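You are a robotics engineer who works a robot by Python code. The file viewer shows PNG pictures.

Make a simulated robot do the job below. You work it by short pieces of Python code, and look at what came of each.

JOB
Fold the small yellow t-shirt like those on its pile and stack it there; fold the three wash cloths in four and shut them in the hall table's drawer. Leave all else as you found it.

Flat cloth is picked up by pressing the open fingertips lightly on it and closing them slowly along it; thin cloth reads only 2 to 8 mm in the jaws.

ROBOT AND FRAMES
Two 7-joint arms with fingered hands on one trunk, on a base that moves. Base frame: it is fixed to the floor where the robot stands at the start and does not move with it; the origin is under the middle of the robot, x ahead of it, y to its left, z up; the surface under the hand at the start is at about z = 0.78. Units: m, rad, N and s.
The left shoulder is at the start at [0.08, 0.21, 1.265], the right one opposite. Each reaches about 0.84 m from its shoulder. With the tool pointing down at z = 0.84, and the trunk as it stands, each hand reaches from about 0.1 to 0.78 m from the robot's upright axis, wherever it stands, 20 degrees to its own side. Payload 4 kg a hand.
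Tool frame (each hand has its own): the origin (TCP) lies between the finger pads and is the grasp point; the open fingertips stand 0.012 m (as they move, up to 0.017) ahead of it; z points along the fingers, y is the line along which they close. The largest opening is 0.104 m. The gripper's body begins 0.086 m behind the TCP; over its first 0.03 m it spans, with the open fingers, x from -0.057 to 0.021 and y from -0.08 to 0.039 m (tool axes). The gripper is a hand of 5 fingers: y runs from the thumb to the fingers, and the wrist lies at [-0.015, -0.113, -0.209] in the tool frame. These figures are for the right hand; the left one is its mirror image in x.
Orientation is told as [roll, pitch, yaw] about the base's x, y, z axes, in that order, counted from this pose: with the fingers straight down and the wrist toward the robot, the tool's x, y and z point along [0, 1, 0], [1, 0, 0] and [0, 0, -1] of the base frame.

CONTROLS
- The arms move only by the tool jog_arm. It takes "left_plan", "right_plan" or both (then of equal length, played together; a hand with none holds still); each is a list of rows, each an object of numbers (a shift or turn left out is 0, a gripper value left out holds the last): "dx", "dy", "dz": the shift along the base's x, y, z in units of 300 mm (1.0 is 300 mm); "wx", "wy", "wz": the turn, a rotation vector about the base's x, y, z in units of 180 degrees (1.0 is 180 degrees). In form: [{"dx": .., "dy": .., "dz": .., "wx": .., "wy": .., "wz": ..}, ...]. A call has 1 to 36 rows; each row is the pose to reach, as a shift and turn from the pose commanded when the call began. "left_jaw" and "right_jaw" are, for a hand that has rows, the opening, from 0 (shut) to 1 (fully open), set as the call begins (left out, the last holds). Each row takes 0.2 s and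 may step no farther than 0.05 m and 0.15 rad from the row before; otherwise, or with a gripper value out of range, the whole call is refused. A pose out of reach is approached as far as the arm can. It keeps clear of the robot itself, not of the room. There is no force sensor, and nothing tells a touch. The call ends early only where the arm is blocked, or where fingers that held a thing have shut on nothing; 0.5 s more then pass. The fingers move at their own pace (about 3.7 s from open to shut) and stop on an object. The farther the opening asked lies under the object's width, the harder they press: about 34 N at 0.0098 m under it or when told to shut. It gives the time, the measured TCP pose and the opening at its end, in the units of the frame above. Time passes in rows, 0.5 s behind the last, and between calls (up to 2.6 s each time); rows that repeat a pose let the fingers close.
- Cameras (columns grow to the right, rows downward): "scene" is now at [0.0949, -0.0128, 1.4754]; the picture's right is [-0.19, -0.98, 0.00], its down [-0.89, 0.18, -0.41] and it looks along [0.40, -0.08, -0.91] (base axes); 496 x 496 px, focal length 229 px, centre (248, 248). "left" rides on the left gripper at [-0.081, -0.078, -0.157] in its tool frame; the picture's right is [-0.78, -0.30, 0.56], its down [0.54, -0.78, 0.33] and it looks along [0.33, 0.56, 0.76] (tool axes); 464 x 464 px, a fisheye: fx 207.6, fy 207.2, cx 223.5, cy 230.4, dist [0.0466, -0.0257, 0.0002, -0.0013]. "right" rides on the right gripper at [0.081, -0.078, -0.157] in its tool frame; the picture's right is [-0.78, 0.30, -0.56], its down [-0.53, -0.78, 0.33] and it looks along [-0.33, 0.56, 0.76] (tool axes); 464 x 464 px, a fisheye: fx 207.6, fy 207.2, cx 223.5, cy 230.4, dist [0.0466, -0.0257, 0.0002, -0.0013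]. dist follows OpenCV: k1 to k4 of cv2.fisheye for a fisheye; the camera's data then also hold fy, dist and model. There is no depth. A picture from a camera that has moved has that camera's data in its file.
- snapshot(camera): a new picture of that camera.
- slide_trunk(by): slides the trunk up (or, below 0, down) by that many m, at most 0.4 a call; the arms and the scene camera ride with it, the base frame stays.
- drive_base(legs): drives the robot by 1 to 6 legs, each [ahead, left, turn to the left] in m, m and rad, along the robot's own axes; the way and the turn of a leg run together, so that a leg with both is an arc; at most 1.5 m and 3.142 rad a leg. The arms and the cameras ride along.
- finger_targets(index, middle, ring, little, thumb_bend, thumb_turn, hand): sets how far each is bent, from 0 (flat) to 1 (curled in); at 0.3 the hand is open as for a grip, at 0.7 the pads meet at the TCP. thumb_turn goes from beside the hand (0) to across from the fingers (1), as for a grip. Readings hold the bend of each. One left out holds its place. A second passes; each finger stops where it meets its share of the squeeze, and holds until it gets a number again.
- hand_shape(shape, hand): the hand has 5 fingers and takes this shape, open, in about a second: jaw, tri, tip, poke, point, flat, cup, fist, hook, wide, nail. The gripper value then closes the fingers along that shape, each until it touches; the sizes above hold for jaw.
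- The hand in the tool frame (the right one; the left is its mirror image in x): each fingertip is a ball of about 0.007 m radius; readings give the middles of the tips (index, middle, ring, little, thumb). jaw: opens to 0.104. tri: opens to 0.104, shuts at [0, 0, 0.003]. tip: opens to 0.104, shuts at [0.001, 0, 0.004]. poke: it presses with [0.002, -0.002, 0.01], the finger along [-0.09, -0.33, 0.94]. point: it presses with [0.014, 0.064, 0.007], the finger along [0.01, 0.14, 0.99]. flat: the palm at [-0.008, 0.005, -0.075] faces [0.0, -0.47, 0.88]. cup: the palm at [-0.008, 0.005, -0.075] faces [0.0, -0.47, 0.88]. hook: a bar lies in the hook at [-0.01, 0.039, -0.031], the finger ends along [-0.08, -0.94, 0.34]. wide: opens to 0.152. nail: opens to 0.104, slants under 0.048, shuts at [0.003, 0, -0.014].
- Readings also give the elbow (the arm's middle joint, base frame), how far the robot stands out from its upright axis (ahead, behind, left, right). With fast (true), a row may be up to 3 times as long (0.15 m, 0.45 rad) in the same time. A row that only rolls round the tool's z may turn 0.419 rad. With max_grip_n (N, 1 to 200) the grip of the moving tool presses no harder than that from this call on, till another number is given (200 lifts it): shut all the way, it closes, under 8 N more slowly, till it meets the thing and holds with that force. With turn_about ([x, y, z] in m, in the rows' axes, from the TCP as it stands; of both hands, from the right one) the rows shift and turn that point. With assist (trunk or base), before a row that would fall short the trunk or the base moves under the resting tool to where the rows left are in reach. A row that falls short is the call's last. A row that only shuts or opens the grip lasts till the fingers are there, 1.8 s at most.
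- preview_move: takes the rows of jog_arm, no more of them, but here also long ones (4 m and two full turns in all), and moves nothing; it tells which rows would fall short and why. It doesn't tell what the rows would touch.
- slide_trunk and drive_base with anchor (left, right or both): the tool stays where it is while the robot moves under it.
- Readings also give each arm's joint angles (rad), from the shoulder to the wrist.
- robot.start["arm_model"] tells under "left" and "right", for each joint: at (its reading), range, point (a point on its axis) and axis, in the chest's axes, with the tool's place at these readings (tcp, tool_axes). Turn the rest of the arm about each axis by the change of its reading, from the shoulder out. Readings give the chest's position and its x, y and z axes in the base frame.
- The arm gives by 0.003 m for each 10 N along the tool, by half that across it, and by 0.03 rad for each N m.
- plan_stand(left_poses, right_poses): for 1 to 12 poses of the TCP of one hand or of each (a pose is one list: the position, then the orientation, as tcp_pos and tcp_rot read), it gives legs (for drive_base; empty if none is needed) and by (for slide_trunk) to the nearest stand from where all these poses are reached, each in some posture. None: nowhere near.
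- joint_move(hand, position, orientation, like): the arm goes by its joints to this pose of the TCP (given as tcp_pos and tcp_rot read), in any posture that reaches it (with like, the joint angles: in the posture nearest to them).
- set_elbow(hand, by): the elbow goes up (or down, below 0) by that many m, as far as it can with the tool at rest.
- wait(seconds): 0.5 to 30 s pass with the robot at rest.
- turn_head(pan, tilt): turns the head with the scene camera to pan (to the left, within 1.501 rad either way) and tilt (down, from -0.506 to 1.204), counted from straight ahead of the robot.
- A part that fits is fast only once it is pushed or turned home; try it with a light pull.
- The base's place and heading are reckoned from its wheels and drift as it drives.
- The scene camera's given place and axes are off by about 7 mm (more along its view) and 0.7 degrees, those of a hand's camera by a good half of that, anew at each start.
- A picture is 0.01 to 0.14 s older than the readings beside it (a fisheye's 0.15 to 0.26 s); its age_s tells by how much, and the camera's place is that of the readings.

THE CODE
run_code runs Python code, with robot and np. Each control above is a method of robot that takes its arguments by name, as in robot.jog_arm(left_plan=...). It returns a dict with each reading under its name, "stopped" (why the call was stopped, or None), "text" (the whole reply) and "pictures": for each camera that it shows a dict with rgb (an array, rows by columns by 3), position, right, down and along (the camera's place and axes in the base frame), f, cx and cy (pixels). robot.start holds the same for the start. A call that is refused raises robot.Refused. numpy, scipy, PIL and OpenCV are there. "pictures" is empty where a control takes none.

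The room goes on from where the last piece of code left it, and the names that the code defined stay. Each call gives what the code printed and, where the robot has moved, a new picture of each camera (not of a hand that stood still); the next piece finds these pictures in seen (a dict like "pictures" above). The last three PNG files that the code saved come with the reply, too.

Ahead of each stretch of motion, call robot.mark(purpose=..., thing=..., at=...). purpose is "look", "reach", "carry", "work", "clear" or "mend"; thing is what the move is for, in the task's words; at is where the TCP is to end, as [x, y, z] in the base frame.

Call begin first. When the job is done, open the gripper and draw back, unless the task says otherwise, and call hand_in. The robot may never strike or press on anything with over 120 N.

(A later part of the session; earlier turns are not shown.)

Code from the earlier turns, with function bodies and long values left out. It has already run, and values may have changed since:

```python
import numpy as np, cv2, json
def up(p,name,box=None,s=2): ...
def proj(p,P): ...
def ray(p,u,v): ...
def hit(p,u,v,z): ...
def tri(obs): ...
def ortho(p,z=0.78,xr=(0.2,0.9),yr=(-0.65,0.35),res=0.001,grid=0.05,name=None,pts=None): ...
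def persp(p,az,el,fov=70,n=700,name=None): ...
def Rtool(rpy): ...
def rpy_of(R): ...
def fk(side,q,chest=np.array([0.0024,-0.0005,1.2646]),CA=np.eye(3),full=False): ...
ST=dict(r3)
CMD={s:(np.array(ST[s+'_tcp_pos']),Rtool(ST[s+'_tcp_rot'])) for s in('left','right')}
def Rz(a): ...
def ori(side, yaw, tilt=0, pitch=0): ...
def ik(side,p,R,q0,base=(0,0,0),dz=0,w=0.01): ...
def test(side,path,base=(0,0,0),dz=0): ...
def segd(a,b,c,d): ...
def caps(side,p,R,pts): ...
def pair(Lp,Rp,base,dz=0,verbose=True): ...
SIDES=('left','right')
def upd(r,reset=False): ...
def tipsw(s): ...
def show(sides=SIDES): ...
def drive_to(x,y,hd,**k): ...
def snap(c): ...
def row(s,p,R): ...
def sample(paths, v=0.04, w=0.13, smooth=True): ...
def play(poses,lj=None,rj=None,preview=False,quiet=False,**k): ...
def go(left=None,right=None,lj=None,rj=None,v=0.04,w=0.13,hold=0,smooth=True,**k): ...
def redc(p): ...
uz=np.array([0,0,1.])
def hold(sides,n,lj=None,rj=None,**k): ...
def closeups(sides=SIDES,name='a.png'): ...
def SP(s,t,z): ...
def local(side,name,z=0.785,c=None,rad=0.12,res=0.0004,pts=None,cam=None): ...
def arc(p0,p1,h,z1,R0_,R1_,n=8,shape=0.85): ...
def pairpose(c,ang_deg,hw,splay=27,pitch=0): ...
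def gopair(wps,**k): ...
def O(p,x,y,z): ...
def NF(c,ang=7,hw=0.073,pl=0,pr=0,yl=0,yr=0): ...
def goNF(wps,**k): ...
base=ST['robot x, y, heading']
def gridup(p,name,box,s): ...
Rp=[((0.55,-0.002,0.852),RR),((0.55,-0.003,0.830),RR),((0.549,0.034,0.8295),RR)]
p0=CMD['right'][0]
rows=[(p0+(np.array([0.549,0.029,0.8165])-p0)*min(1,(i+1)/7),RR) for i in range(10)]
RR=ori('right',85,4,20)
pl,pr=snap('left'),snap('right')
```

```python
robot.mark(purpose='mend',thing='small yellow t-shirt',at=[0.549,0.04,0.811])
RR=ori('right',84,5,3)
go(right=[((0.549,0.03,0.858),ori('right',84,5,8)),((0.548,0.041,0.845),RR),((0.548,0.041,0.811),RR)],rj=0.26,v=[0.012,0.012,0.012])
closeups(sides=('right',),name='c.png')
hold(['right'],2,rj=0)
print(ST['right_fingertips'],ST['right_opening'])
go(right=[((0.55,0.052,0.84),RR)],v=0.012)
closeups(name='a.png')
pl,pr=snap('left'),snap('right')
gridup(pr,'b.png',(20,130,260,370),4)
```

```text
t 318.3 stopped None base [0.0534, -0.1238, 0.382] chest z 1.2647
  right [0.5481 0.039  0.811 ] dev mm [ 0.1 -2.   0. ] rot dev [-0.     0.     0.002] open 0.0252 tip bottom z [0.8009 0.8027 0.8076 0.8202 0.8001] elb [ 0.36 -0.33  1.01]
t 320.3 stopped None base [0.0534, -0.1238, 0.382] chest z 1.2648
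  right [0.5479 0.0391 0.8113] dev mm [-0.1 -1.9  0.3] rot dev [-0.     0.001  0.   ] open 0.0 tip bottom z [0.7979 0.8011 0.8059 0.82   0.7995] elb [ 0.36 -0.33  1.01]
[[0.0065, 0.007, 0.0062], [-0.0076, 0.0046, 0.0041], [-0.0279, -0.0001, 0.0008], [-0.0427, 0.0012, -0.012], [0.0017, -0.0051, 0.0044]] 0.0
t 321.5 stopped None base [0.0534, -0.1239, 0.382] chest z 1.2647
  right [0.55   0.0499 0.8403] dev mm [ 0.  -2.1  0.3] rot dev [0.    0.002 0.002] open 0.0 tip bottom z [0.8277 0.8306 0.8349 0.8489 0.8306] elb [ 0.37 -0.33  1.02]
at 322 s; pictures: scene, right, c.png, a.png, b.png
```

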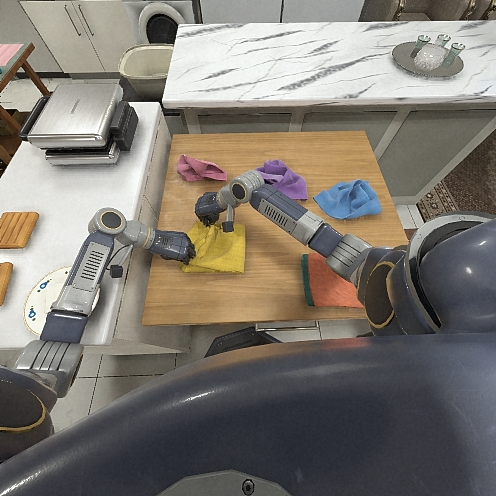

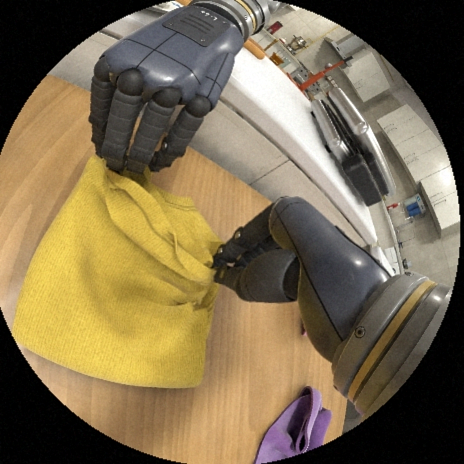

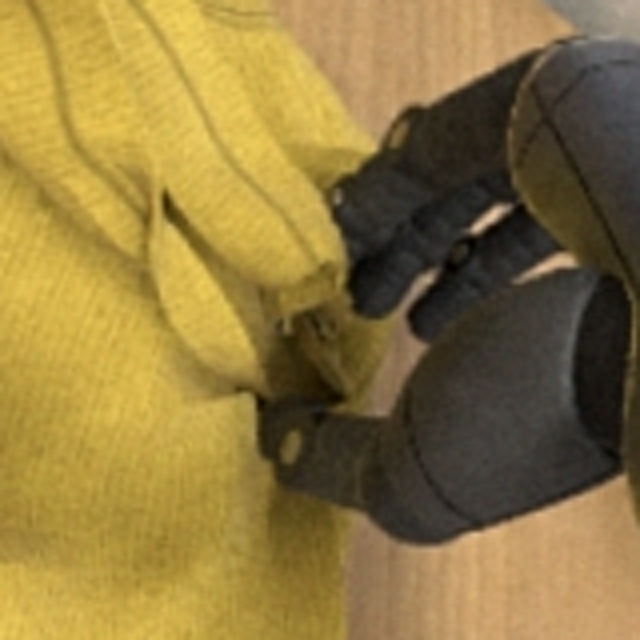

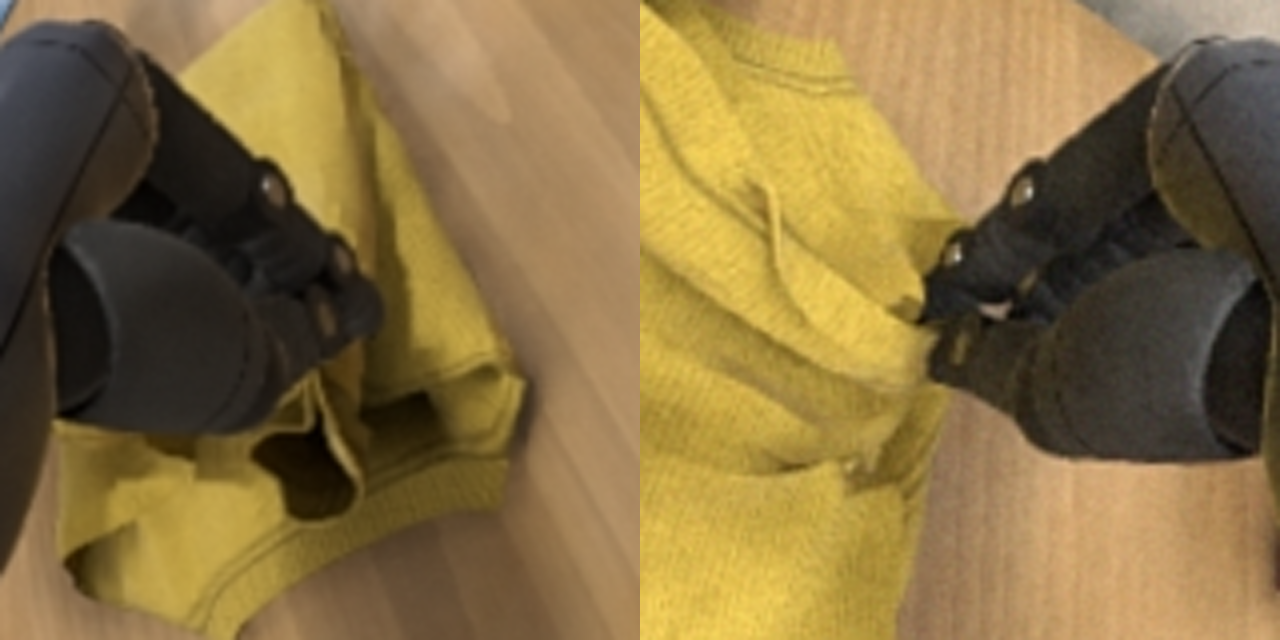

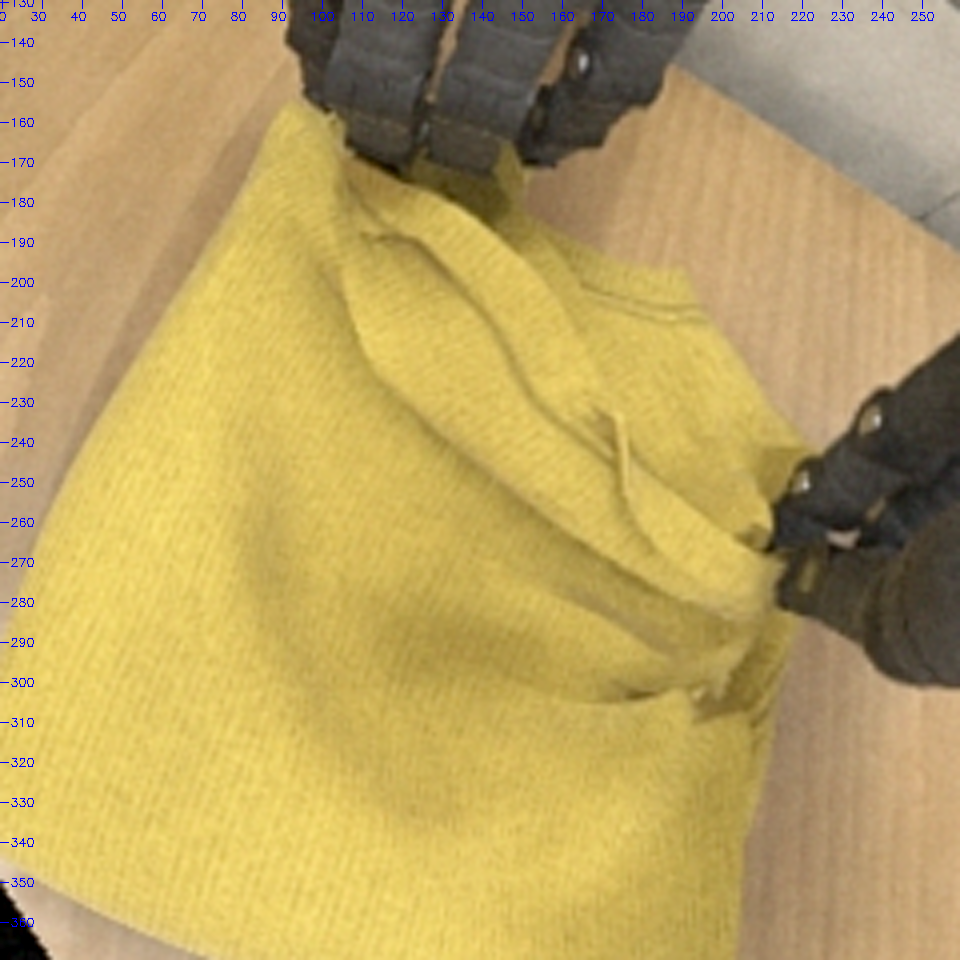

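```python
robot.mark(purpose='work',thing='small yellow t-shirt',at=[0.548,0.1,0.825])
Rp=[((0.55,0.078,0.846),ori('right',80,5,0)),((0.547,0.104,0.826),ori('right',76,5,-5))]
Lp=[((0.407,0.111,0.834),ori('left',-90,6,8)),((0.404,0.12,0.824),ori('left',-90,6,8))]
r=go(left=Lp,right=Rp,v=0.012,preview=True)
if 'every row is in reach' in r['text']:
    go(left=Lp,right=Rp,v=0.012)
    pl,pr=snap('left'),snap('right')
    gridup(pr,'b.png',(0,130,260,440),3)
    a=ortho(pl,z=0.80,xr=(0.33,0.63),yr=(-0.2,0.2),res=0.0005,name='a.png',grid=0.02); b=ortho(pr,z=0.80,xr=(0.33,0.63),yr=(-0.2,0.2),res=0.0005,name='c.png',grid=0.02)
```

```text
5 rows: every row is in reach
left fingertips at the last pose, as now bent (base frame): [[0.397, 0.119, 0.82], [0.416, 0.119, 0.822], [0.432, 0.119, 0.827], [0.446, 0.12, 0.84], [0.405, 0.118, 0.823]]
right fingertips at the last pose, as now bent (base frame): [[0.543, 0.111, 0.819], [0.562, 0.103, 0.823], [0.575, 0.096, 0.827], [0.589, 0.095, 0.841], [0.548, 0.1, 0.823]]
t 323.2 stopped None base [0.0534, -0.1239, 0.382] chest z 1.2648
  left [0.4038 0.1202 0.8232] dev mm [-0.2  0.2 -0.8] rot dev [ 0.001 -0.     0.001] open 0.0 tip bottom z [0.8131 0.8143 0.8192 0.8321 0.8163] elb [0.1  0.25 1.01]
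  right [0.5475 0.1022 0.8255] dev mm [ 0.5 -1.8 -0.5] rot dev [-0.004  0.002 -0.001] open 0.0 tip bottom z [0.8125 0.8153 0.8201 0.834  0.8159] elb [ 0.4  -0.27  1.04]
at 323 s; pictures: scene, right, left, b.png, a.png, c.png
```

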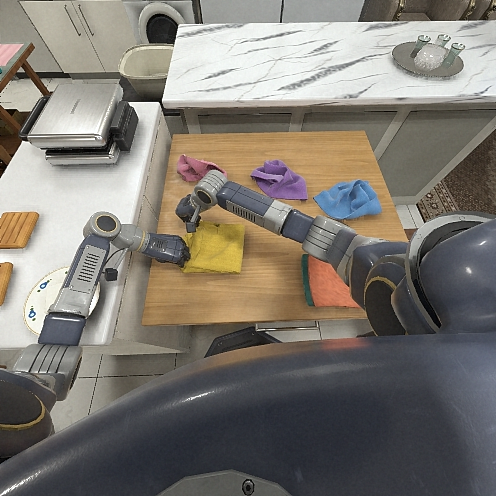

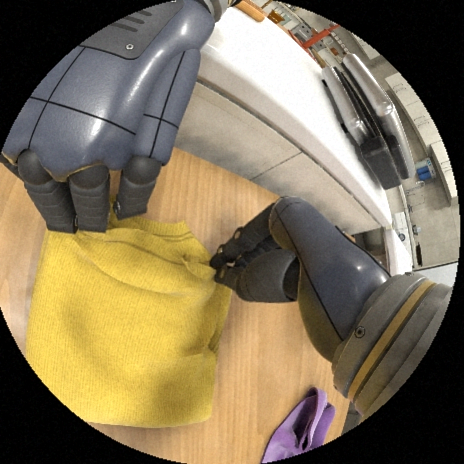

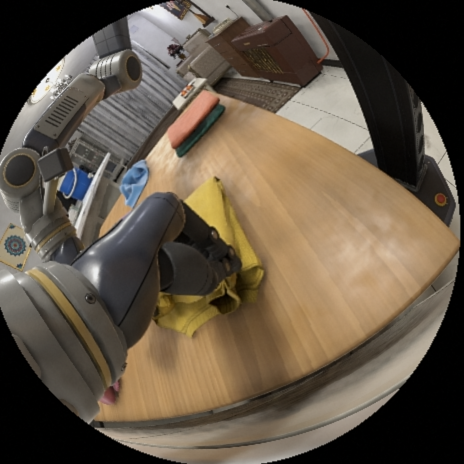

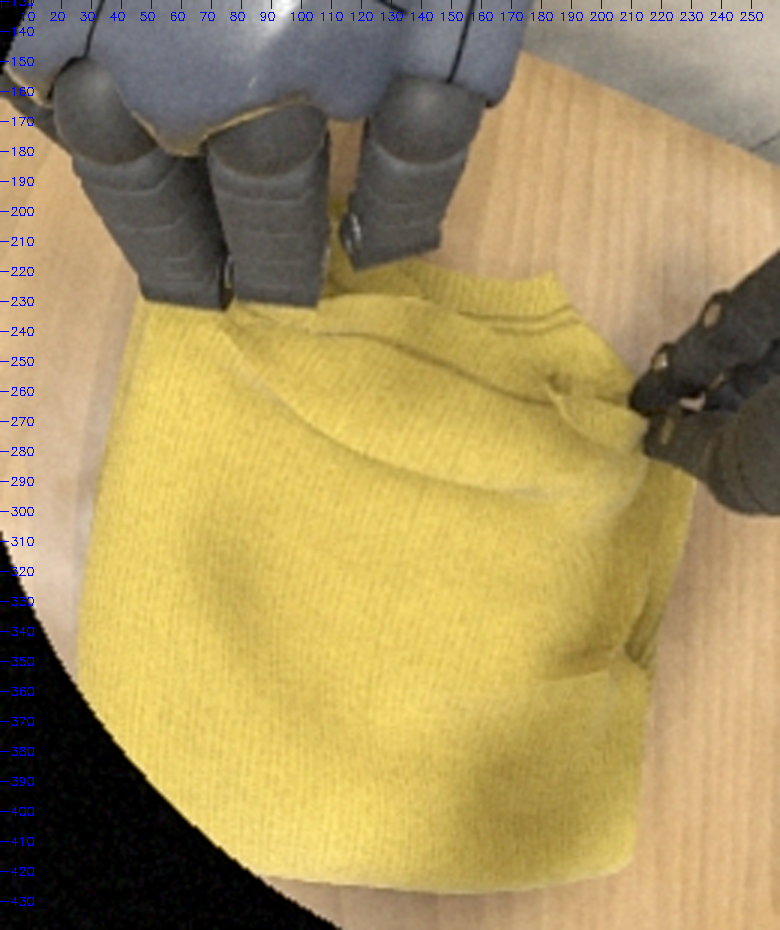

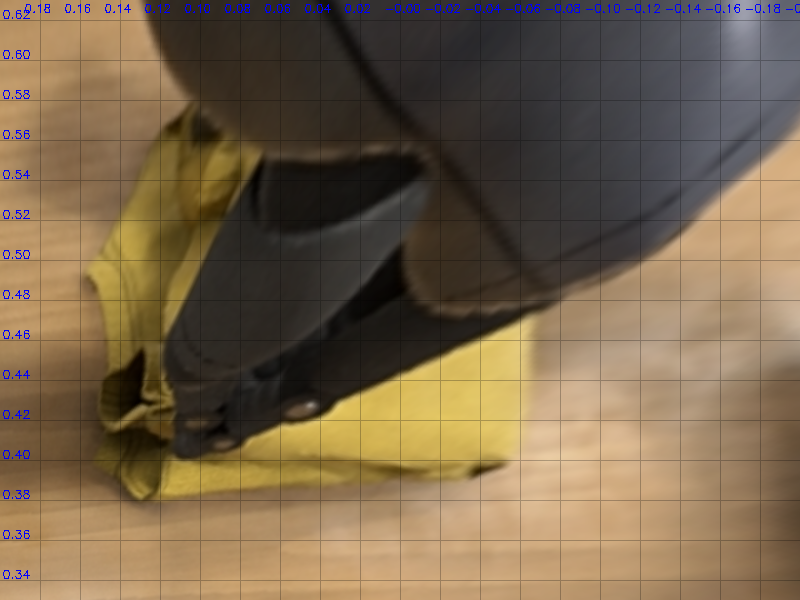

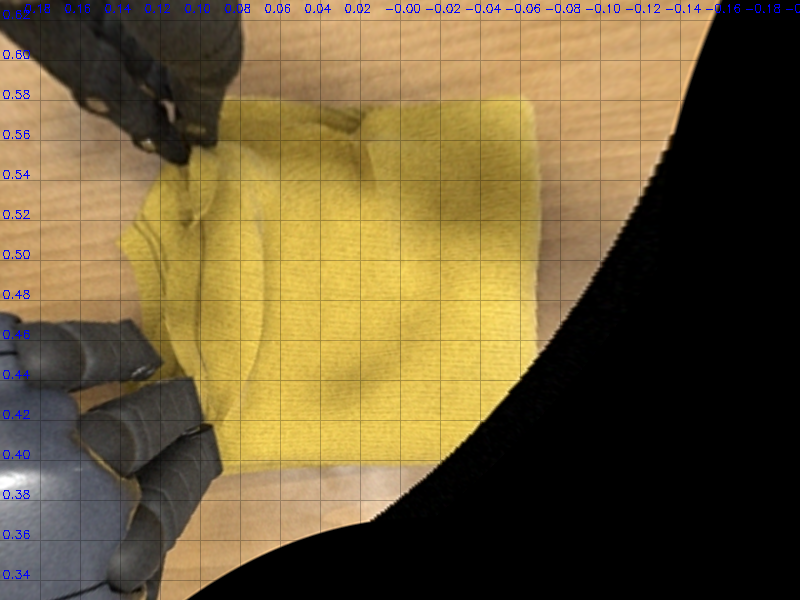

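```python
robot.mark(purpose='reach',thing='small yellow t-shirt',at=[0.405,0.117,0.792])
RL=ori('left',-90,4,0); RR=ori('right',72,4,0)
Lp=[((0.404,0.124,0.828),RL),((0.405,0.118,0.824),RL)]; Rp=[((0.548,0.108,0.83),RR),((0.547,0.098,0.826),RR)]
r=go(left=Lp+[((0.405,0.117,0.7925),RL)],right=Rp+[((0.547,0.097,0.7925),RR)],v=0.012,preview=True)
if 'every row is in reach' in r['text']:
    go(left=Lp,right=Rp,lj=0.42,rj=0.42,v=0.004,quiet=True)
    go(left=[((0.405,0.117,0.7925),RL)],right=[((0.547,0.097,0.7925),RR)],v=0.012)
    print(tipsw('left').round(3),tipsw('right').round(3))
    closeups(name='a.png')
```

```text
5 rows: every row is in reach
left fingertips at the last pose, as now bent (base frame): [[0.398, 0.116, 0.789], [0.417, 0.116, 0.79], [0.433, 0.116, 0.794], [0.447, 0.115, 0.807], [0.406, 0.115, 0.791]]
right fingertips at the last pose, as now bent (base frame): [[0.543, 0.104, 0.787], [0.562, 0.095, 0.789], [0.574, 0.087, 0.793], [0.588, 0.084, 0.807], [0.548, 0.094, 0.789]]
t 325.7 stopped None base [0.0533, -0.1239, 0.382] chest z 1.2657
  left [0.4041 0.1163 0.7962] dev mm [-0.9 -0.7  3.7] rot dev [-0.005 -0.009 -0.   ] open 0.0439 tip bottom z [0.7844 0.7868 0.792  0.8044 0.7869] elb [0.1  0.25 1.01]
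  right [0.5469 0.0957 0.7982] dev mm [-0.1 -1.3  5.7] rot dev [-0.006 -0.001 -0.002] open 0.0442 tip bottom z [0.7867 0.788  0.7933 0.806  0.7885] elb [ 0.38 -0.28  1.02]
[[0.398 0.088 0.791]
 [0.415 0.087 0.794]
 [0.432 0.087 0.799]
 [0.445 0.085 0.811]
 [0.404 0.146 0.794]] [[0.55  0.125 0.794]
 [0.566 0.12  0.795]
 [0.583 0.115 0.8  ]
 [0.596 0.113 0.813]
 [0.539 0.066 0.795]]
at 326 s; pictures: scene, right, left, a.png
```

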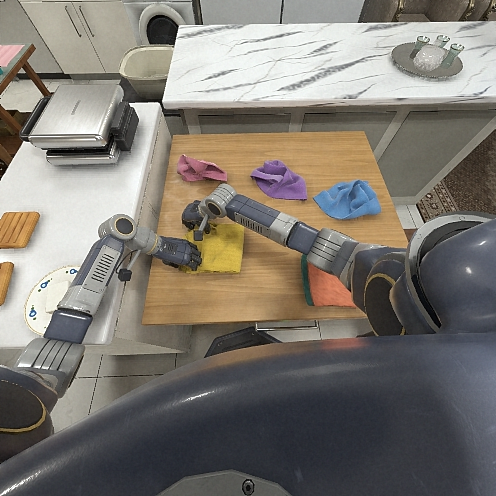

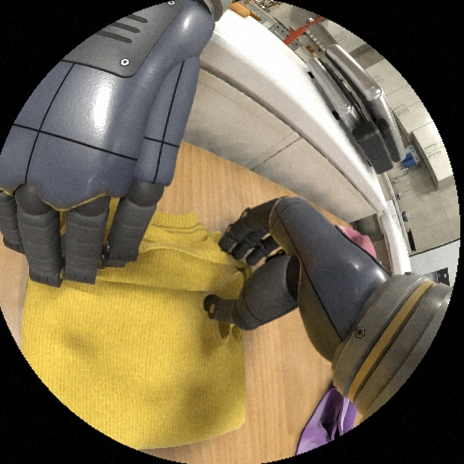

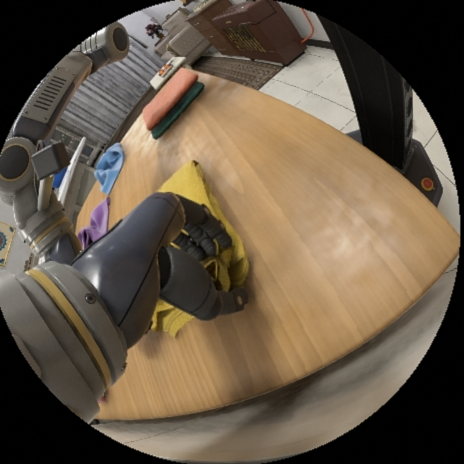

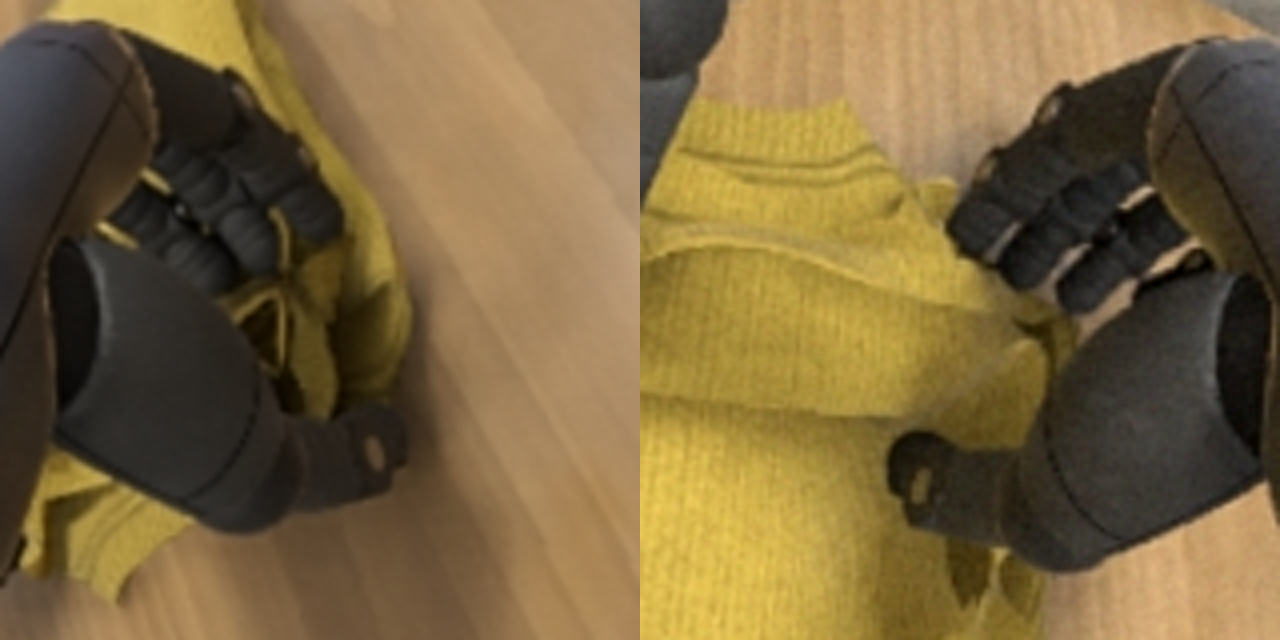

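```python
RL=ori('left',-90,4,5); RR=ori('right',72,4,-6)
go(left=[((0.405,0.117,0.791),RL)],right=[((0.547,0.097,0.7915),RR)],v=0.01)
robot.mark(purpose='carry',thing='small yellow t-shirt',at=[0.345,-0.47,0.85])
hold(SIDES,2,0,0)
print(ST['left_fingertips'],ST['right_fingertips'])
go(left=[((0.405,0.108,0.825),RL),((0.405,0.09,0.86),ori('left',-90,4,0))],right=[((0.548,0.089,0.825),RR),((0.55,0.072,0.86),ori('right',76,4,0))],v=0.02)
closeups(name='a.png')
```

```text
t 326.5 stopped None base [0.0534, -0.1238, 0.382] chest z 1.2654
  left [0.4052 0.118  0.795 ] dev mm [0.2 1.  4. ] rot dev [-0.004 -0.007  0.005] open 0.0432 tip bottom z [0.7851 0.787  0.7932 0.8058 0.7817] elb [0.1  0.25 1.01]
  right [0.5472 0.0975 0.7968] dev mm [0.2 0.5 5.3] rot dev [ 0.003 -0.004 -0.003] open 0.0432 tip bottom z [0.7826 0.7839 0.7891 0.8016 0.79  ] elb [ 0.4  -0.26  1.03]
t 329.7 stopped None base [0.0534, -0.1238, 0.382] chest z 1.2654
  left [0.4058 0.1169 0.795 ] dev mm [ 0.8 -0.1  4. ] rot dev [-0.002 -0.005  0.006] open 0.0048 tip bottom z [0.7854 0.7888 0.7905 0.8043 0.7867] elb [0.1  0.25 1.01]
  right [0.5472 0.0961 0.7955] dev mm [ 0.2 -0.9  4. ] rot dev [ 0.    -0.003 -0.005] open 0.0 tip bottom z [0.7851 0.7853 0.7902 0.8033 0.7879] elb [ 0.4  -0.26  1.03]
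[[-0.0077, 0.0135, 0.0032], [0.0099, 0.0137, 0.0012], [0.0269, 0.0101, 0.0004], [0.042, 0.0124, -0.0121], [-0.001, -0.0002, 0.0012]] [[0.0058, -0.0013, 0.0031], [-0.0104, 0.0014, 0.0038], [-0.0288, 0.0005, 0.0003], [-0.043, 0.0023, -0.012], [-0.0009, -0.0171, 0.0024]]
t 331.1 stopped None base [0.0534, -0.1239, 0.382] chest z 1.2653
  left [0.4049 0.0903 0.8597] dev mm [-0.1  0.3 -0.3] rot dev [-0.002 -0.002 -0.   ] open 0.0041 tip bottom z [0.849  0.852  0.8544 0.8678 0.8516] elb [0.11 0.26 1.01]
  right [0.55   0.0705 0.8603] dev mm [ 0.  -1.5  0.3] rot dev [-0.002  0.     0.004] open 0.0 tip bottom z [0.8501 0.8495 0.855  0.8683 0.851 ] elb [ 0.38 -0.3   1.02]
at 332 s; pictures: scene, right, left, a.png
```

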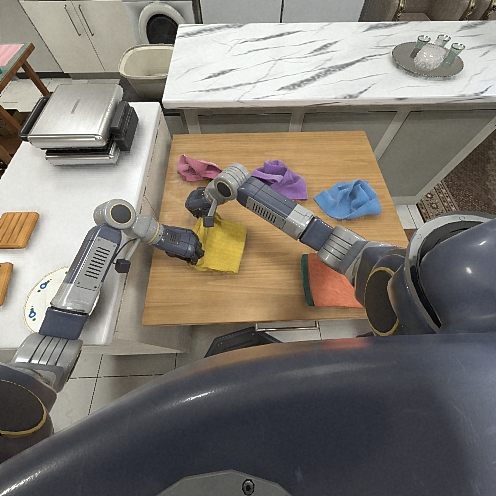

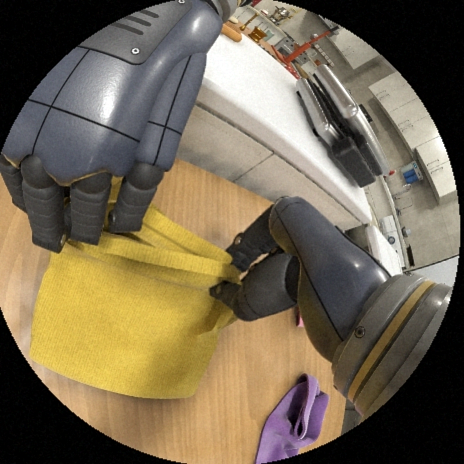

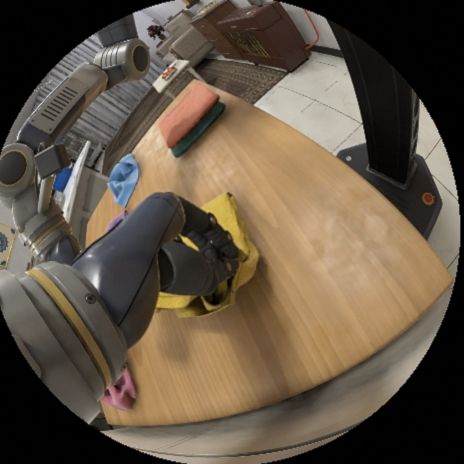

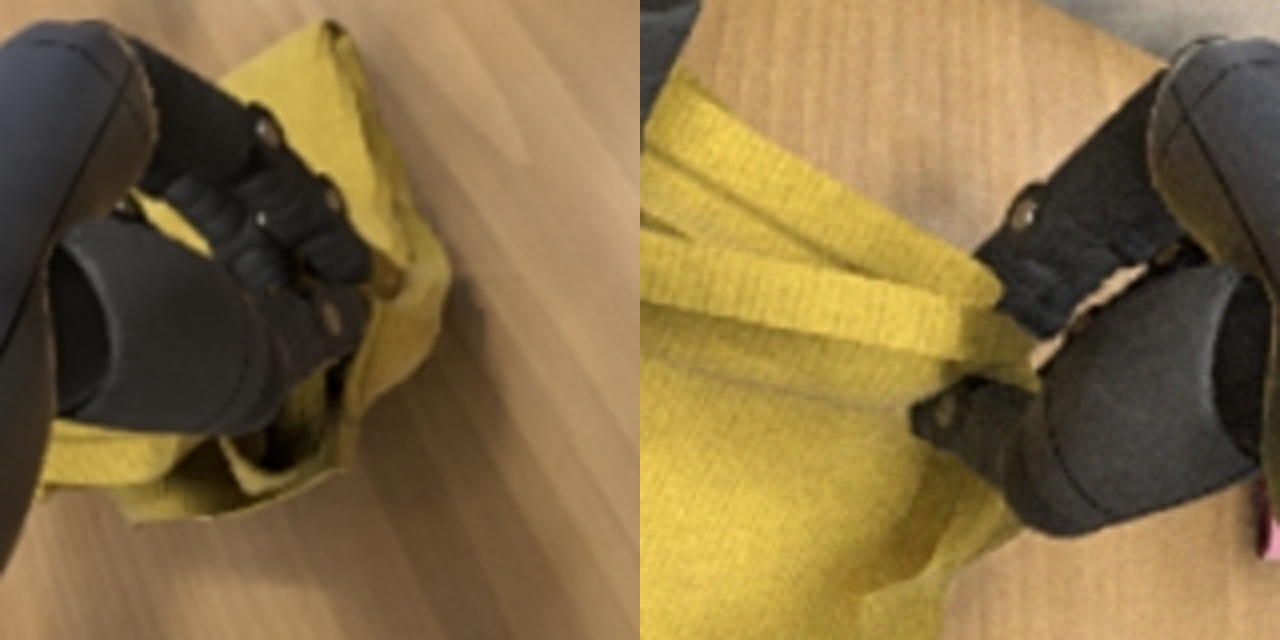

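```python
Lp=[((0.405,0.04,0.93),ori('left',-90,4,4)),((0.405,-0.03,0.985),ori('left',-88,4,6)),((0.41,-0.07,1.035),ori('left',-86,4,6))]
Rp=[((0.552,0.025,0.93),ori('right',80,4,0)),((0.553,-0.04,0.985),ori('right',86,4,3)),((0.559,-0.075,1.035),ori('right',88,4,6))]
go(left=Lp,right=Rp,v=0.035,preview=True)
pair(Lp,Rp,base)
B=(0.02,-0.28,np.radians(7))
Ls=[];Rs=[]
for c,pl_,pr_ in (((0.395,-0.285,1.035),6,6),((0.402,-0.34,1.0),-5,10),((0.411,-0.42,0.94),-15,18),((0.418,-0.465,0.86),-22,25)):
    l,r=NF(c=c,ang=8,hw=0.074,pl=pl_,pr=pr_,yr=-4); Ls.append(l);Rs.append(r)
pair(Ls,Rs,B)
```

```text
7 rows: every row is in reach
left fingertips at the last pose, as now bent (base frame): [[0.403, -0.085, 1.032], [0.421, -0.083, 1.036], [0.437, -0.078, 1.038], [0.452, -0.078, 1.051], [0.409, -0.072, 1.034]]
right fingertips at the last pose, as now bent (base frame): [[0.554, -0.076, 1.031], [0.571, -0.074, 1.031], [0.588, -0.077, 1.036], [0.602, -0.077, 1.05], [0.56, -0.091, 1.031]]
  gap 0.054 | l e0.000 a0.00 ext0.32 q6 -1.84 elb[0.15 0.18 0.98] | r e0.000 a0.00 ext0.49 q6 -1.11 elb[ 0.37 -0.33  1.08]
  gap 0.067 | l e0.000 a0.00 ext0.28 q6 -1.74 elb[0.19 0.2  0.99] | r e0.000 a0.00 ext0.45 q6 -1.29 elb[ 0.37 -0.38  1.08]
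  gap 0.068 | l e0.000 a0.00 ext0.28 q6 -1.68 elb[0.25 0.21 1.02] | r e0.000 a0.00 ext0.44 q6 -1.40 elb[ 0.37 -0.4   1.1 ]
  gap 0.065 | l e0.000 a0.00 ext0.24 q6 -1.65 elb[0.23 0.02 1.01] | r e0.000 a0.00 ext0.40 q6 -1.54 elb[ 0.31 -0.59  1.07]
  gap 0.055 | l e0.000 a0.00 ext0.30 q6 -1.62 elb[ 0.29 -0.02  1.04] | r e0.000 a0.00 ext0.41 q6 -1.57 elb[ 0.27 -0.61  1.05]
  gap 0.051 | l e0.000 a0.00 ext0.40 q6 -1.51 elb[ 0.32 -0.09  1.06] | r e0.000 a0.00 ext0.45 q6 -1.64 elb[ 0.22 -0.62  1.02]
  gap 0.050 | l e0.000 a0.00 ext0.49 q6 -1.35 elb[ 0.31 -0.15  1.07] | r e0.000 a0.00 ext0.52 q6 -1.65 elb[ 0.21 -0.62  1.02]
at 335 s; pictures: scene
```

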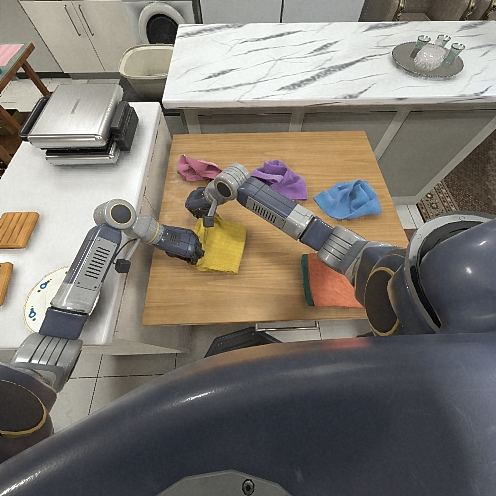

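```python
goNF([dict(c=(0.475,0.04,0.93),ang=-2,hw=0.074,pl=4,pr=0,yr=-5),dict(c=(0.455,0.01,0.995),ang=8,hw=0.074,pl=5,pr=4,yr=-5),dict(c=(0.415,-0.005,1.04),ang=20,hw=0.074,pl=6,pr=6,yr=-5)],v=0.03)
closeups(name='a.png')
up(snap('scene'),'b.png',(100,120,400,380),3)
```

```text
t 339.7 stopped None base [0.0534, -0.1238, 0.382] chest z 1.2645
  left [ 0.3454 -0.0302  1.0395] dev mm [-0.1  0.1 -0.5] rot dev [0.002 0.001 0.002] open 0.0041 tip bottom z [1.0307 1.0323 1.0331 1.0458 1.0316] elb [0.16 0.26 1.03]
  right [0.4852 0.0181 1.0397] dev mm [ 0.7 -2.2 -0.3] rot dev [ 0.001 -0.004 -0.004] open 0.0 tip bottom z [1.0289 1.0285 1.0326 1.045  1.0291] elb [ 0.43 -0.34  1.07]
at 341 s; pictures: scene, right, left, a.png, b.png
```

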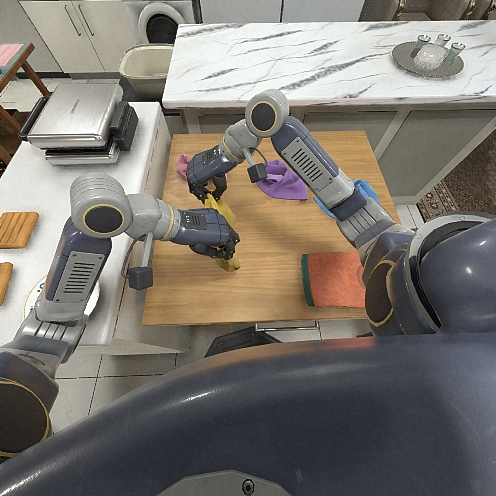

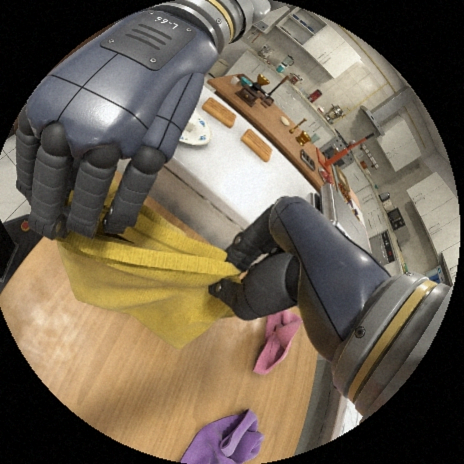

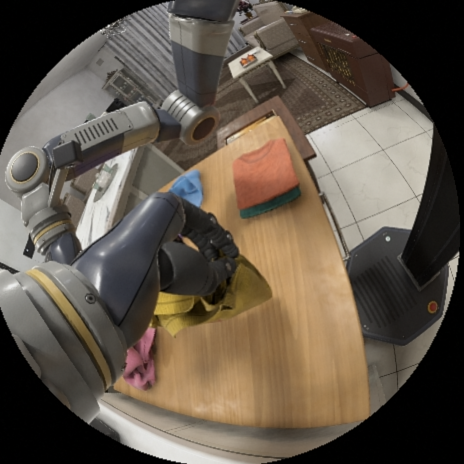

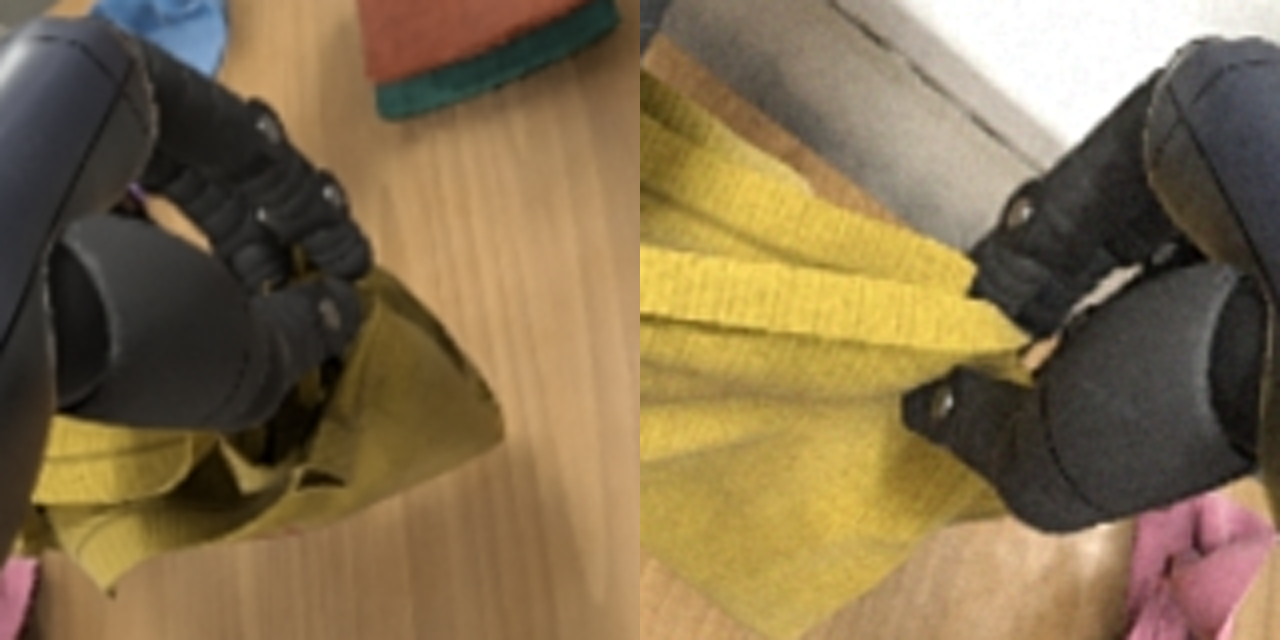

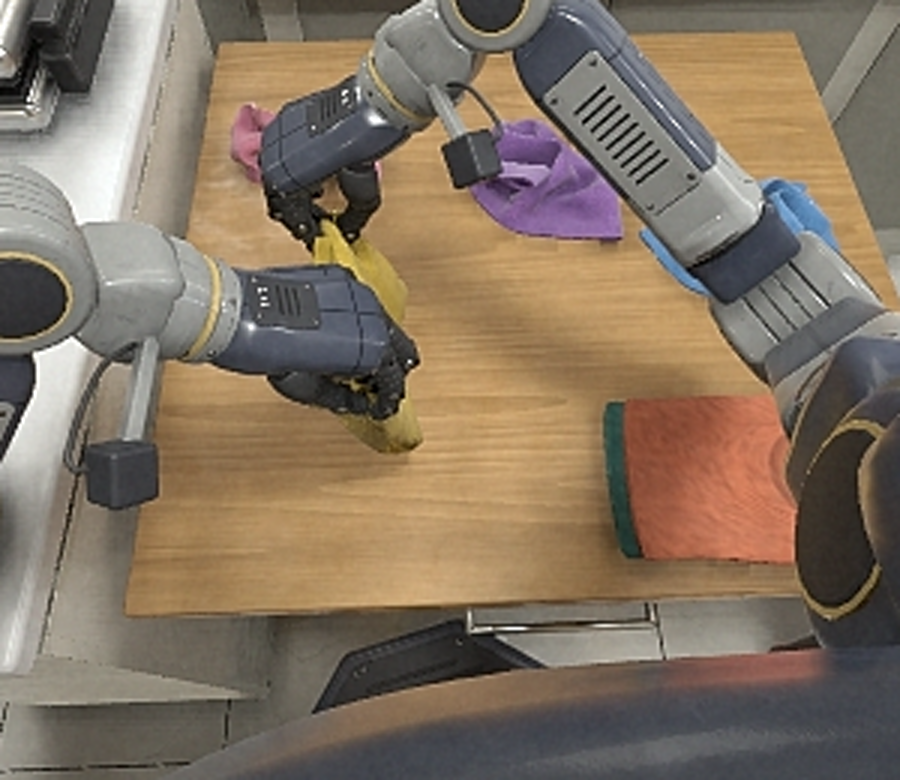

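```python
pl0=snap('left'); ps0=snap('scene')
drive_to(0.02,-0.28,7)
base=ST['robot x, y, heading']
pl,pr,ps=snap('left'),snap('right'),snap('scene')
ortho(pl0,z=0.82,xr=(0.25,0.57),yr=(-0.56,-0.16),res=0.0005,name='a.png',grid=0.02)
ortho(pr,z=0.82,xr=(0.25,0.57),yr=(-0.56,-0.16),res=0.0005,name='b.png',grid=0.02)
up(ps,'c.png',(150,150,450,400),3)
```

```text
t 346.3 stopped None base [0.0201, -0.2723, 0.124] chest z 1.2645
  left [ 0.3269 -0.2625  1.0398] dev mm [0. 0. 0.] rot dev [0. 0. 0.] open 0.0034 tip bottom z [1.0295 1.0317 1.0334 1.0457 1.032 ] elb [0.22 0.06 1.03]
  right [ 0.4743 -0.2514  1.0396] dev mm [0. 0. 0.] rot dev [0. 0. 0.] open 0.0 tip bottom z [1.0288 1.0283 1.0323 1.0447 1.029 ] elb [ 0.33 -0.58  1.07]
at 347 s; pictures: scene, right, left, a.png, b.png, c.png
```

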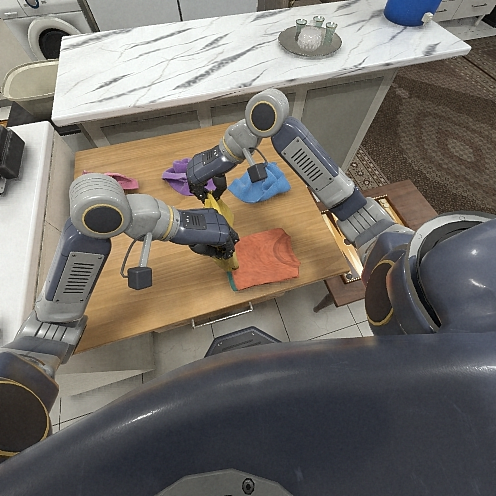

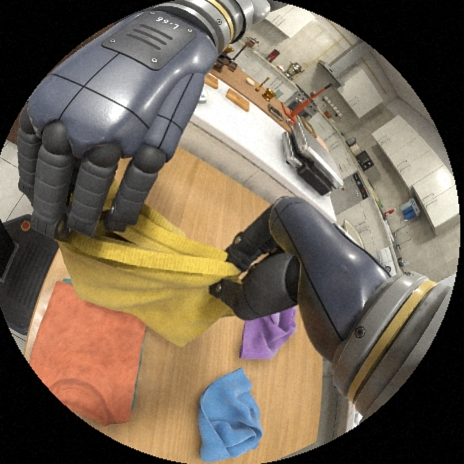

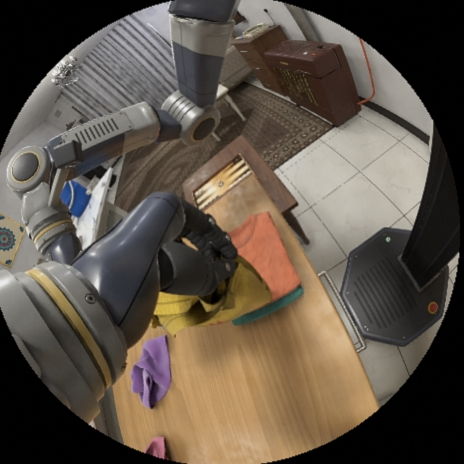

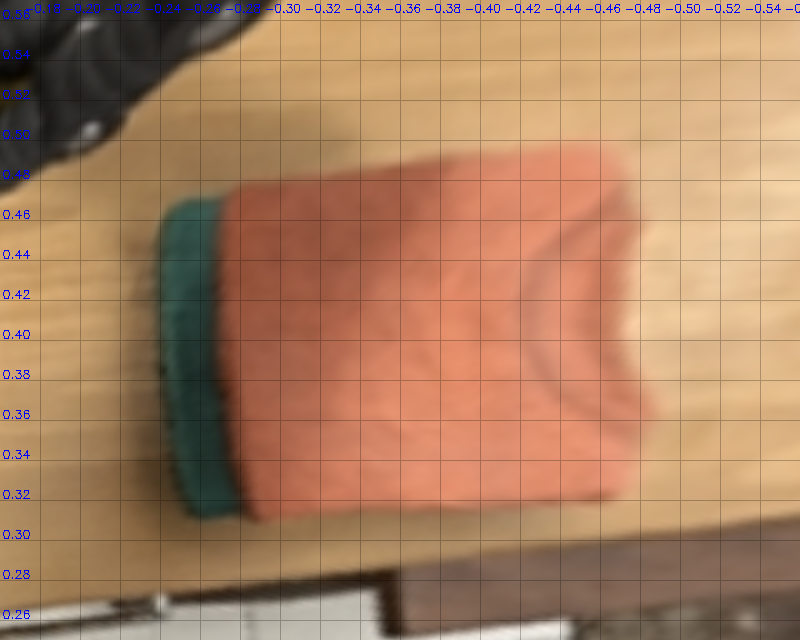

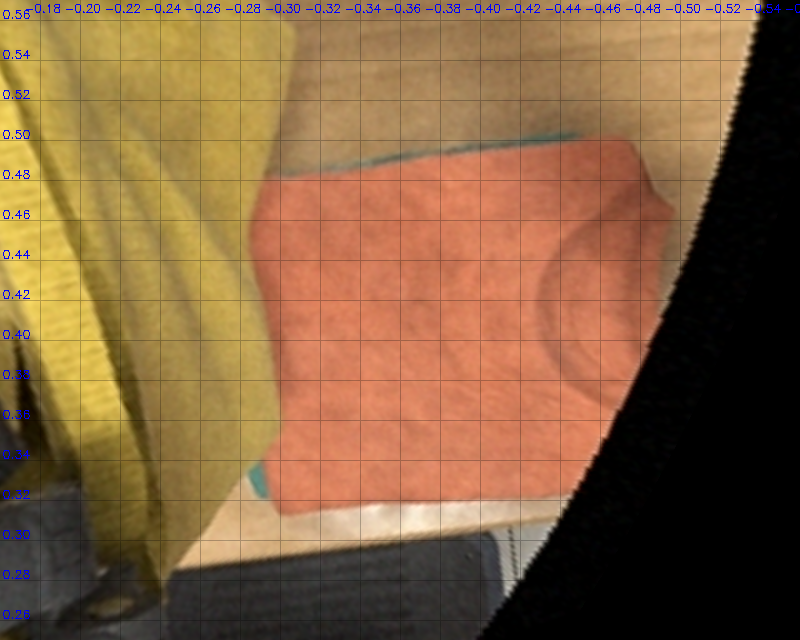

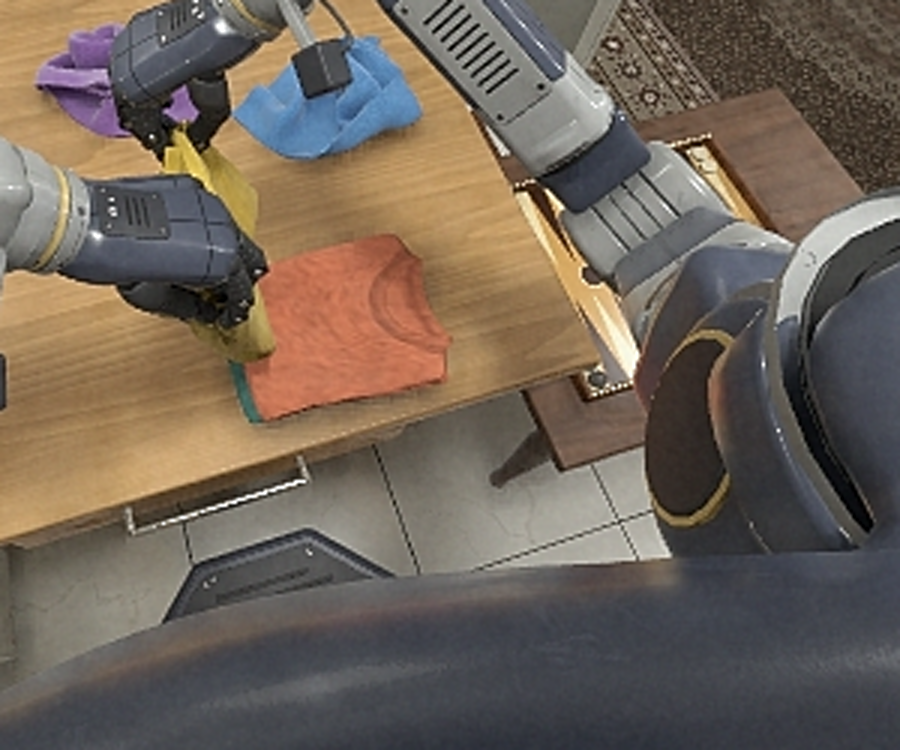

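```python
gridup(pl,'a.png',(140,230,310,350),5); gridup(pr,'b.png',(40,190,260,360),4)
for o in ([(pl,271,297),(pr,73,297)],[(pl,271,297),(ps,238,269)],[(pr,73,297),(ps,238,269)],[(pr,180,346),(ps,235,222)]):
    X,e=tri(o); print(X.round(3),e)
```

```text
[ 0.361 -0.297  0.827] [0.0152, 0.0152]
[ 0.389 -0.298  0.79 ] [0.0043, 0.0043]
[ 0.358 -0.305  0.874] [0.0085, 0.0085]
[ 0.548 -0.312  0.83 ] [0.0022, 0.0022]
at 347 s; pictures: a.png, b.png
```

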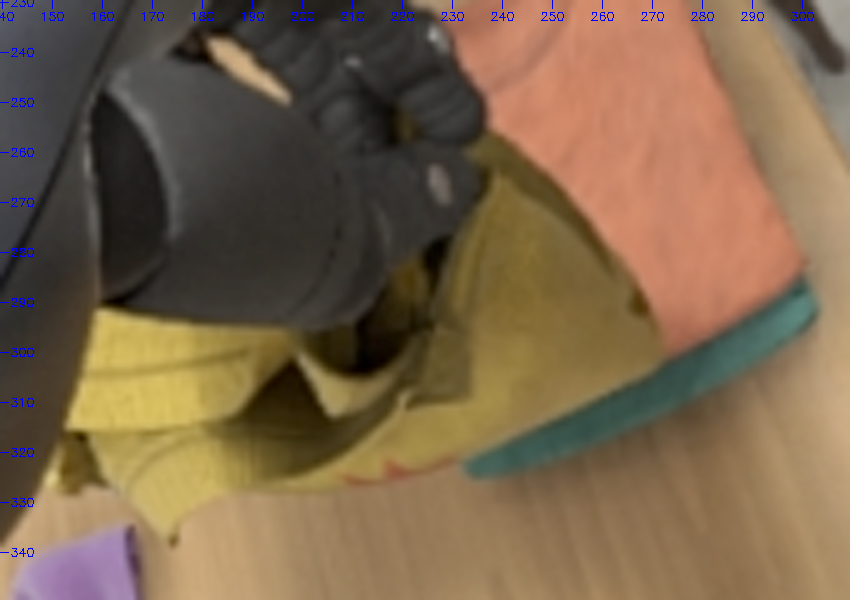

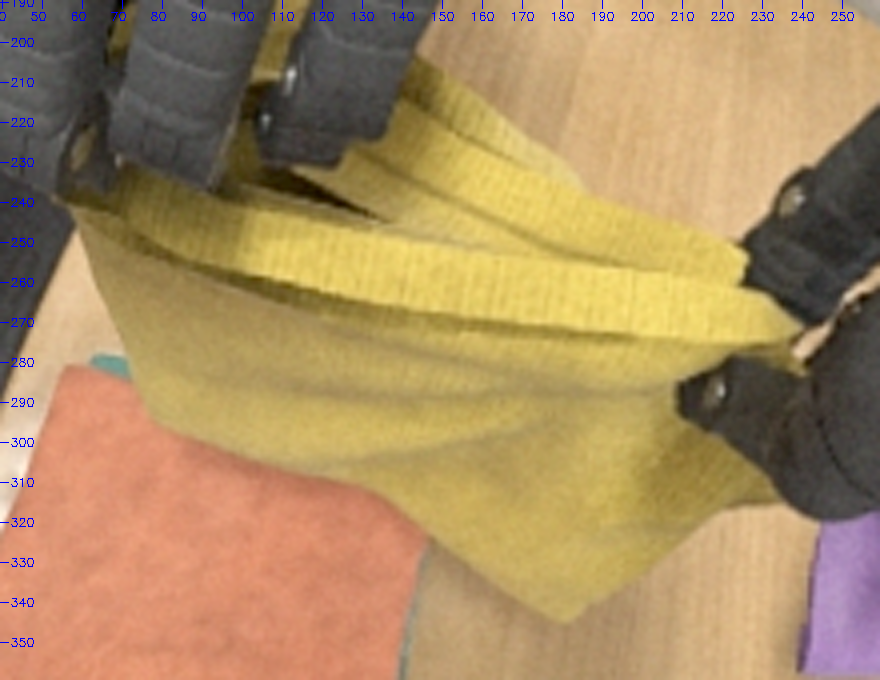

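```python
def lay(d,h,pl_,pr_,du=0,tl=0.0):
    a=np.radians(5); u=np.array([np.cos(a),np.sin(a),0]); ax=np.array([np.sin(a),-np.cos(a),0]); F=np.array([0.397,-0.285,0.0])
    k=np.clip(tl,0,1)  # 0 hanging, 1 lying: where the near pinch's extra 0.022 goes
    L=F+(du-0.081)*u+(d+0.011*k)*ax+uz*(h+0.012*(1-k)); R=F+(du+0.067)*u+(d-0.011*k)*ax+uz*(h-0.012*(1-k))
    return (L,ori('left',-83+4*k,2,pl_)),(R,ori('right',89+2*k,2,pr_))
W=[lay(-0.028,1.042,5,6,-0.004,0),lay(-0.005,1.012,2,8,-0.002,0.05),lay(0.045,0.975,-5,12,0,0.25),lay(0.092,0.94,-12,17,0,0.5)]
pair([w[0] for w in W],[w[1] for w in W],base)
go(left=[w[0] for w in W],right=[w[1] for w in W],v=[0.008,0.014,0.02,0.02])
pl,pr,ps=snap('left'),snap('right'),snap('scene')
ortho(pl,z=0.83,xr=(0.25,0.57),yr=(-0.56,-0.16),res=0.0005,name='a.png',grid=0.02)
ortho(pr,z=0.83,xr=(0.25,0.57),yr=(-0.56,-0.16),res=0.0005,name='b.png',grid=0.02)
up(ps,'c.png',(150,150,450,400),3)
```

```text
gap 0.048 | l e0.000 a0.00 ext0.22 q6 -1.68 elb[0.24 0.05 1.02] | r e0.000 a0.00 ext0.38 q6 -1.45 elb[ 0.3  -0.59  1.07]
  gap 0.047 | l e0.000 a0.00 ext0.24 q6 -1.63 elb[0.24 0.04 1.02] | r e0.000 a0.00 ext0.38 q6 -1.43 elb[ 0.27 -0.6   1.05]
  gap 0.045 | l e0.000 a0.00 ext0.29 q6 -1.57 elb[0.28 0.   1.03] | r e0.000 a0.00 ext0.39 q6 -1.46 elb[ 0.23 -0.61  1.03]
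  gap 0.041 | l e0.000 a0.00 ext0.35 q6 -1.52 elb[ 0.31 -0.05  1.05] | r e0.000 a0.00 ext0.42 q6 -1.51 elb[ 0.2  -0.61  1.01]
t 352.2 stopped None base [0.0201, -0.2722, 0.124] chest z 1.2645
  left [ 0.3247 -0.3892  0.9461] dev mm [-0.1 -0.   0.1] rot dev [-0.    -0.001  0.001] open 0.0031 tip bottom z [0.9307 0.9343 0.938  0.9498 0.9372] elb [ 0.3  -0.04  1.06]
  right [ 0.4713 -0.3648  0.9343] dev mm [0.  0.5 0.3] rot dev [-0.002  0.001 -0.001] open 0.0 tip bottom z [0.9235 0.9234 0.9281 0.9409 0.9209] elb [ 0.2 -0.6  1. ]
at 353 s; pictures: scene, right, left, a.png, b.png, c.png
```

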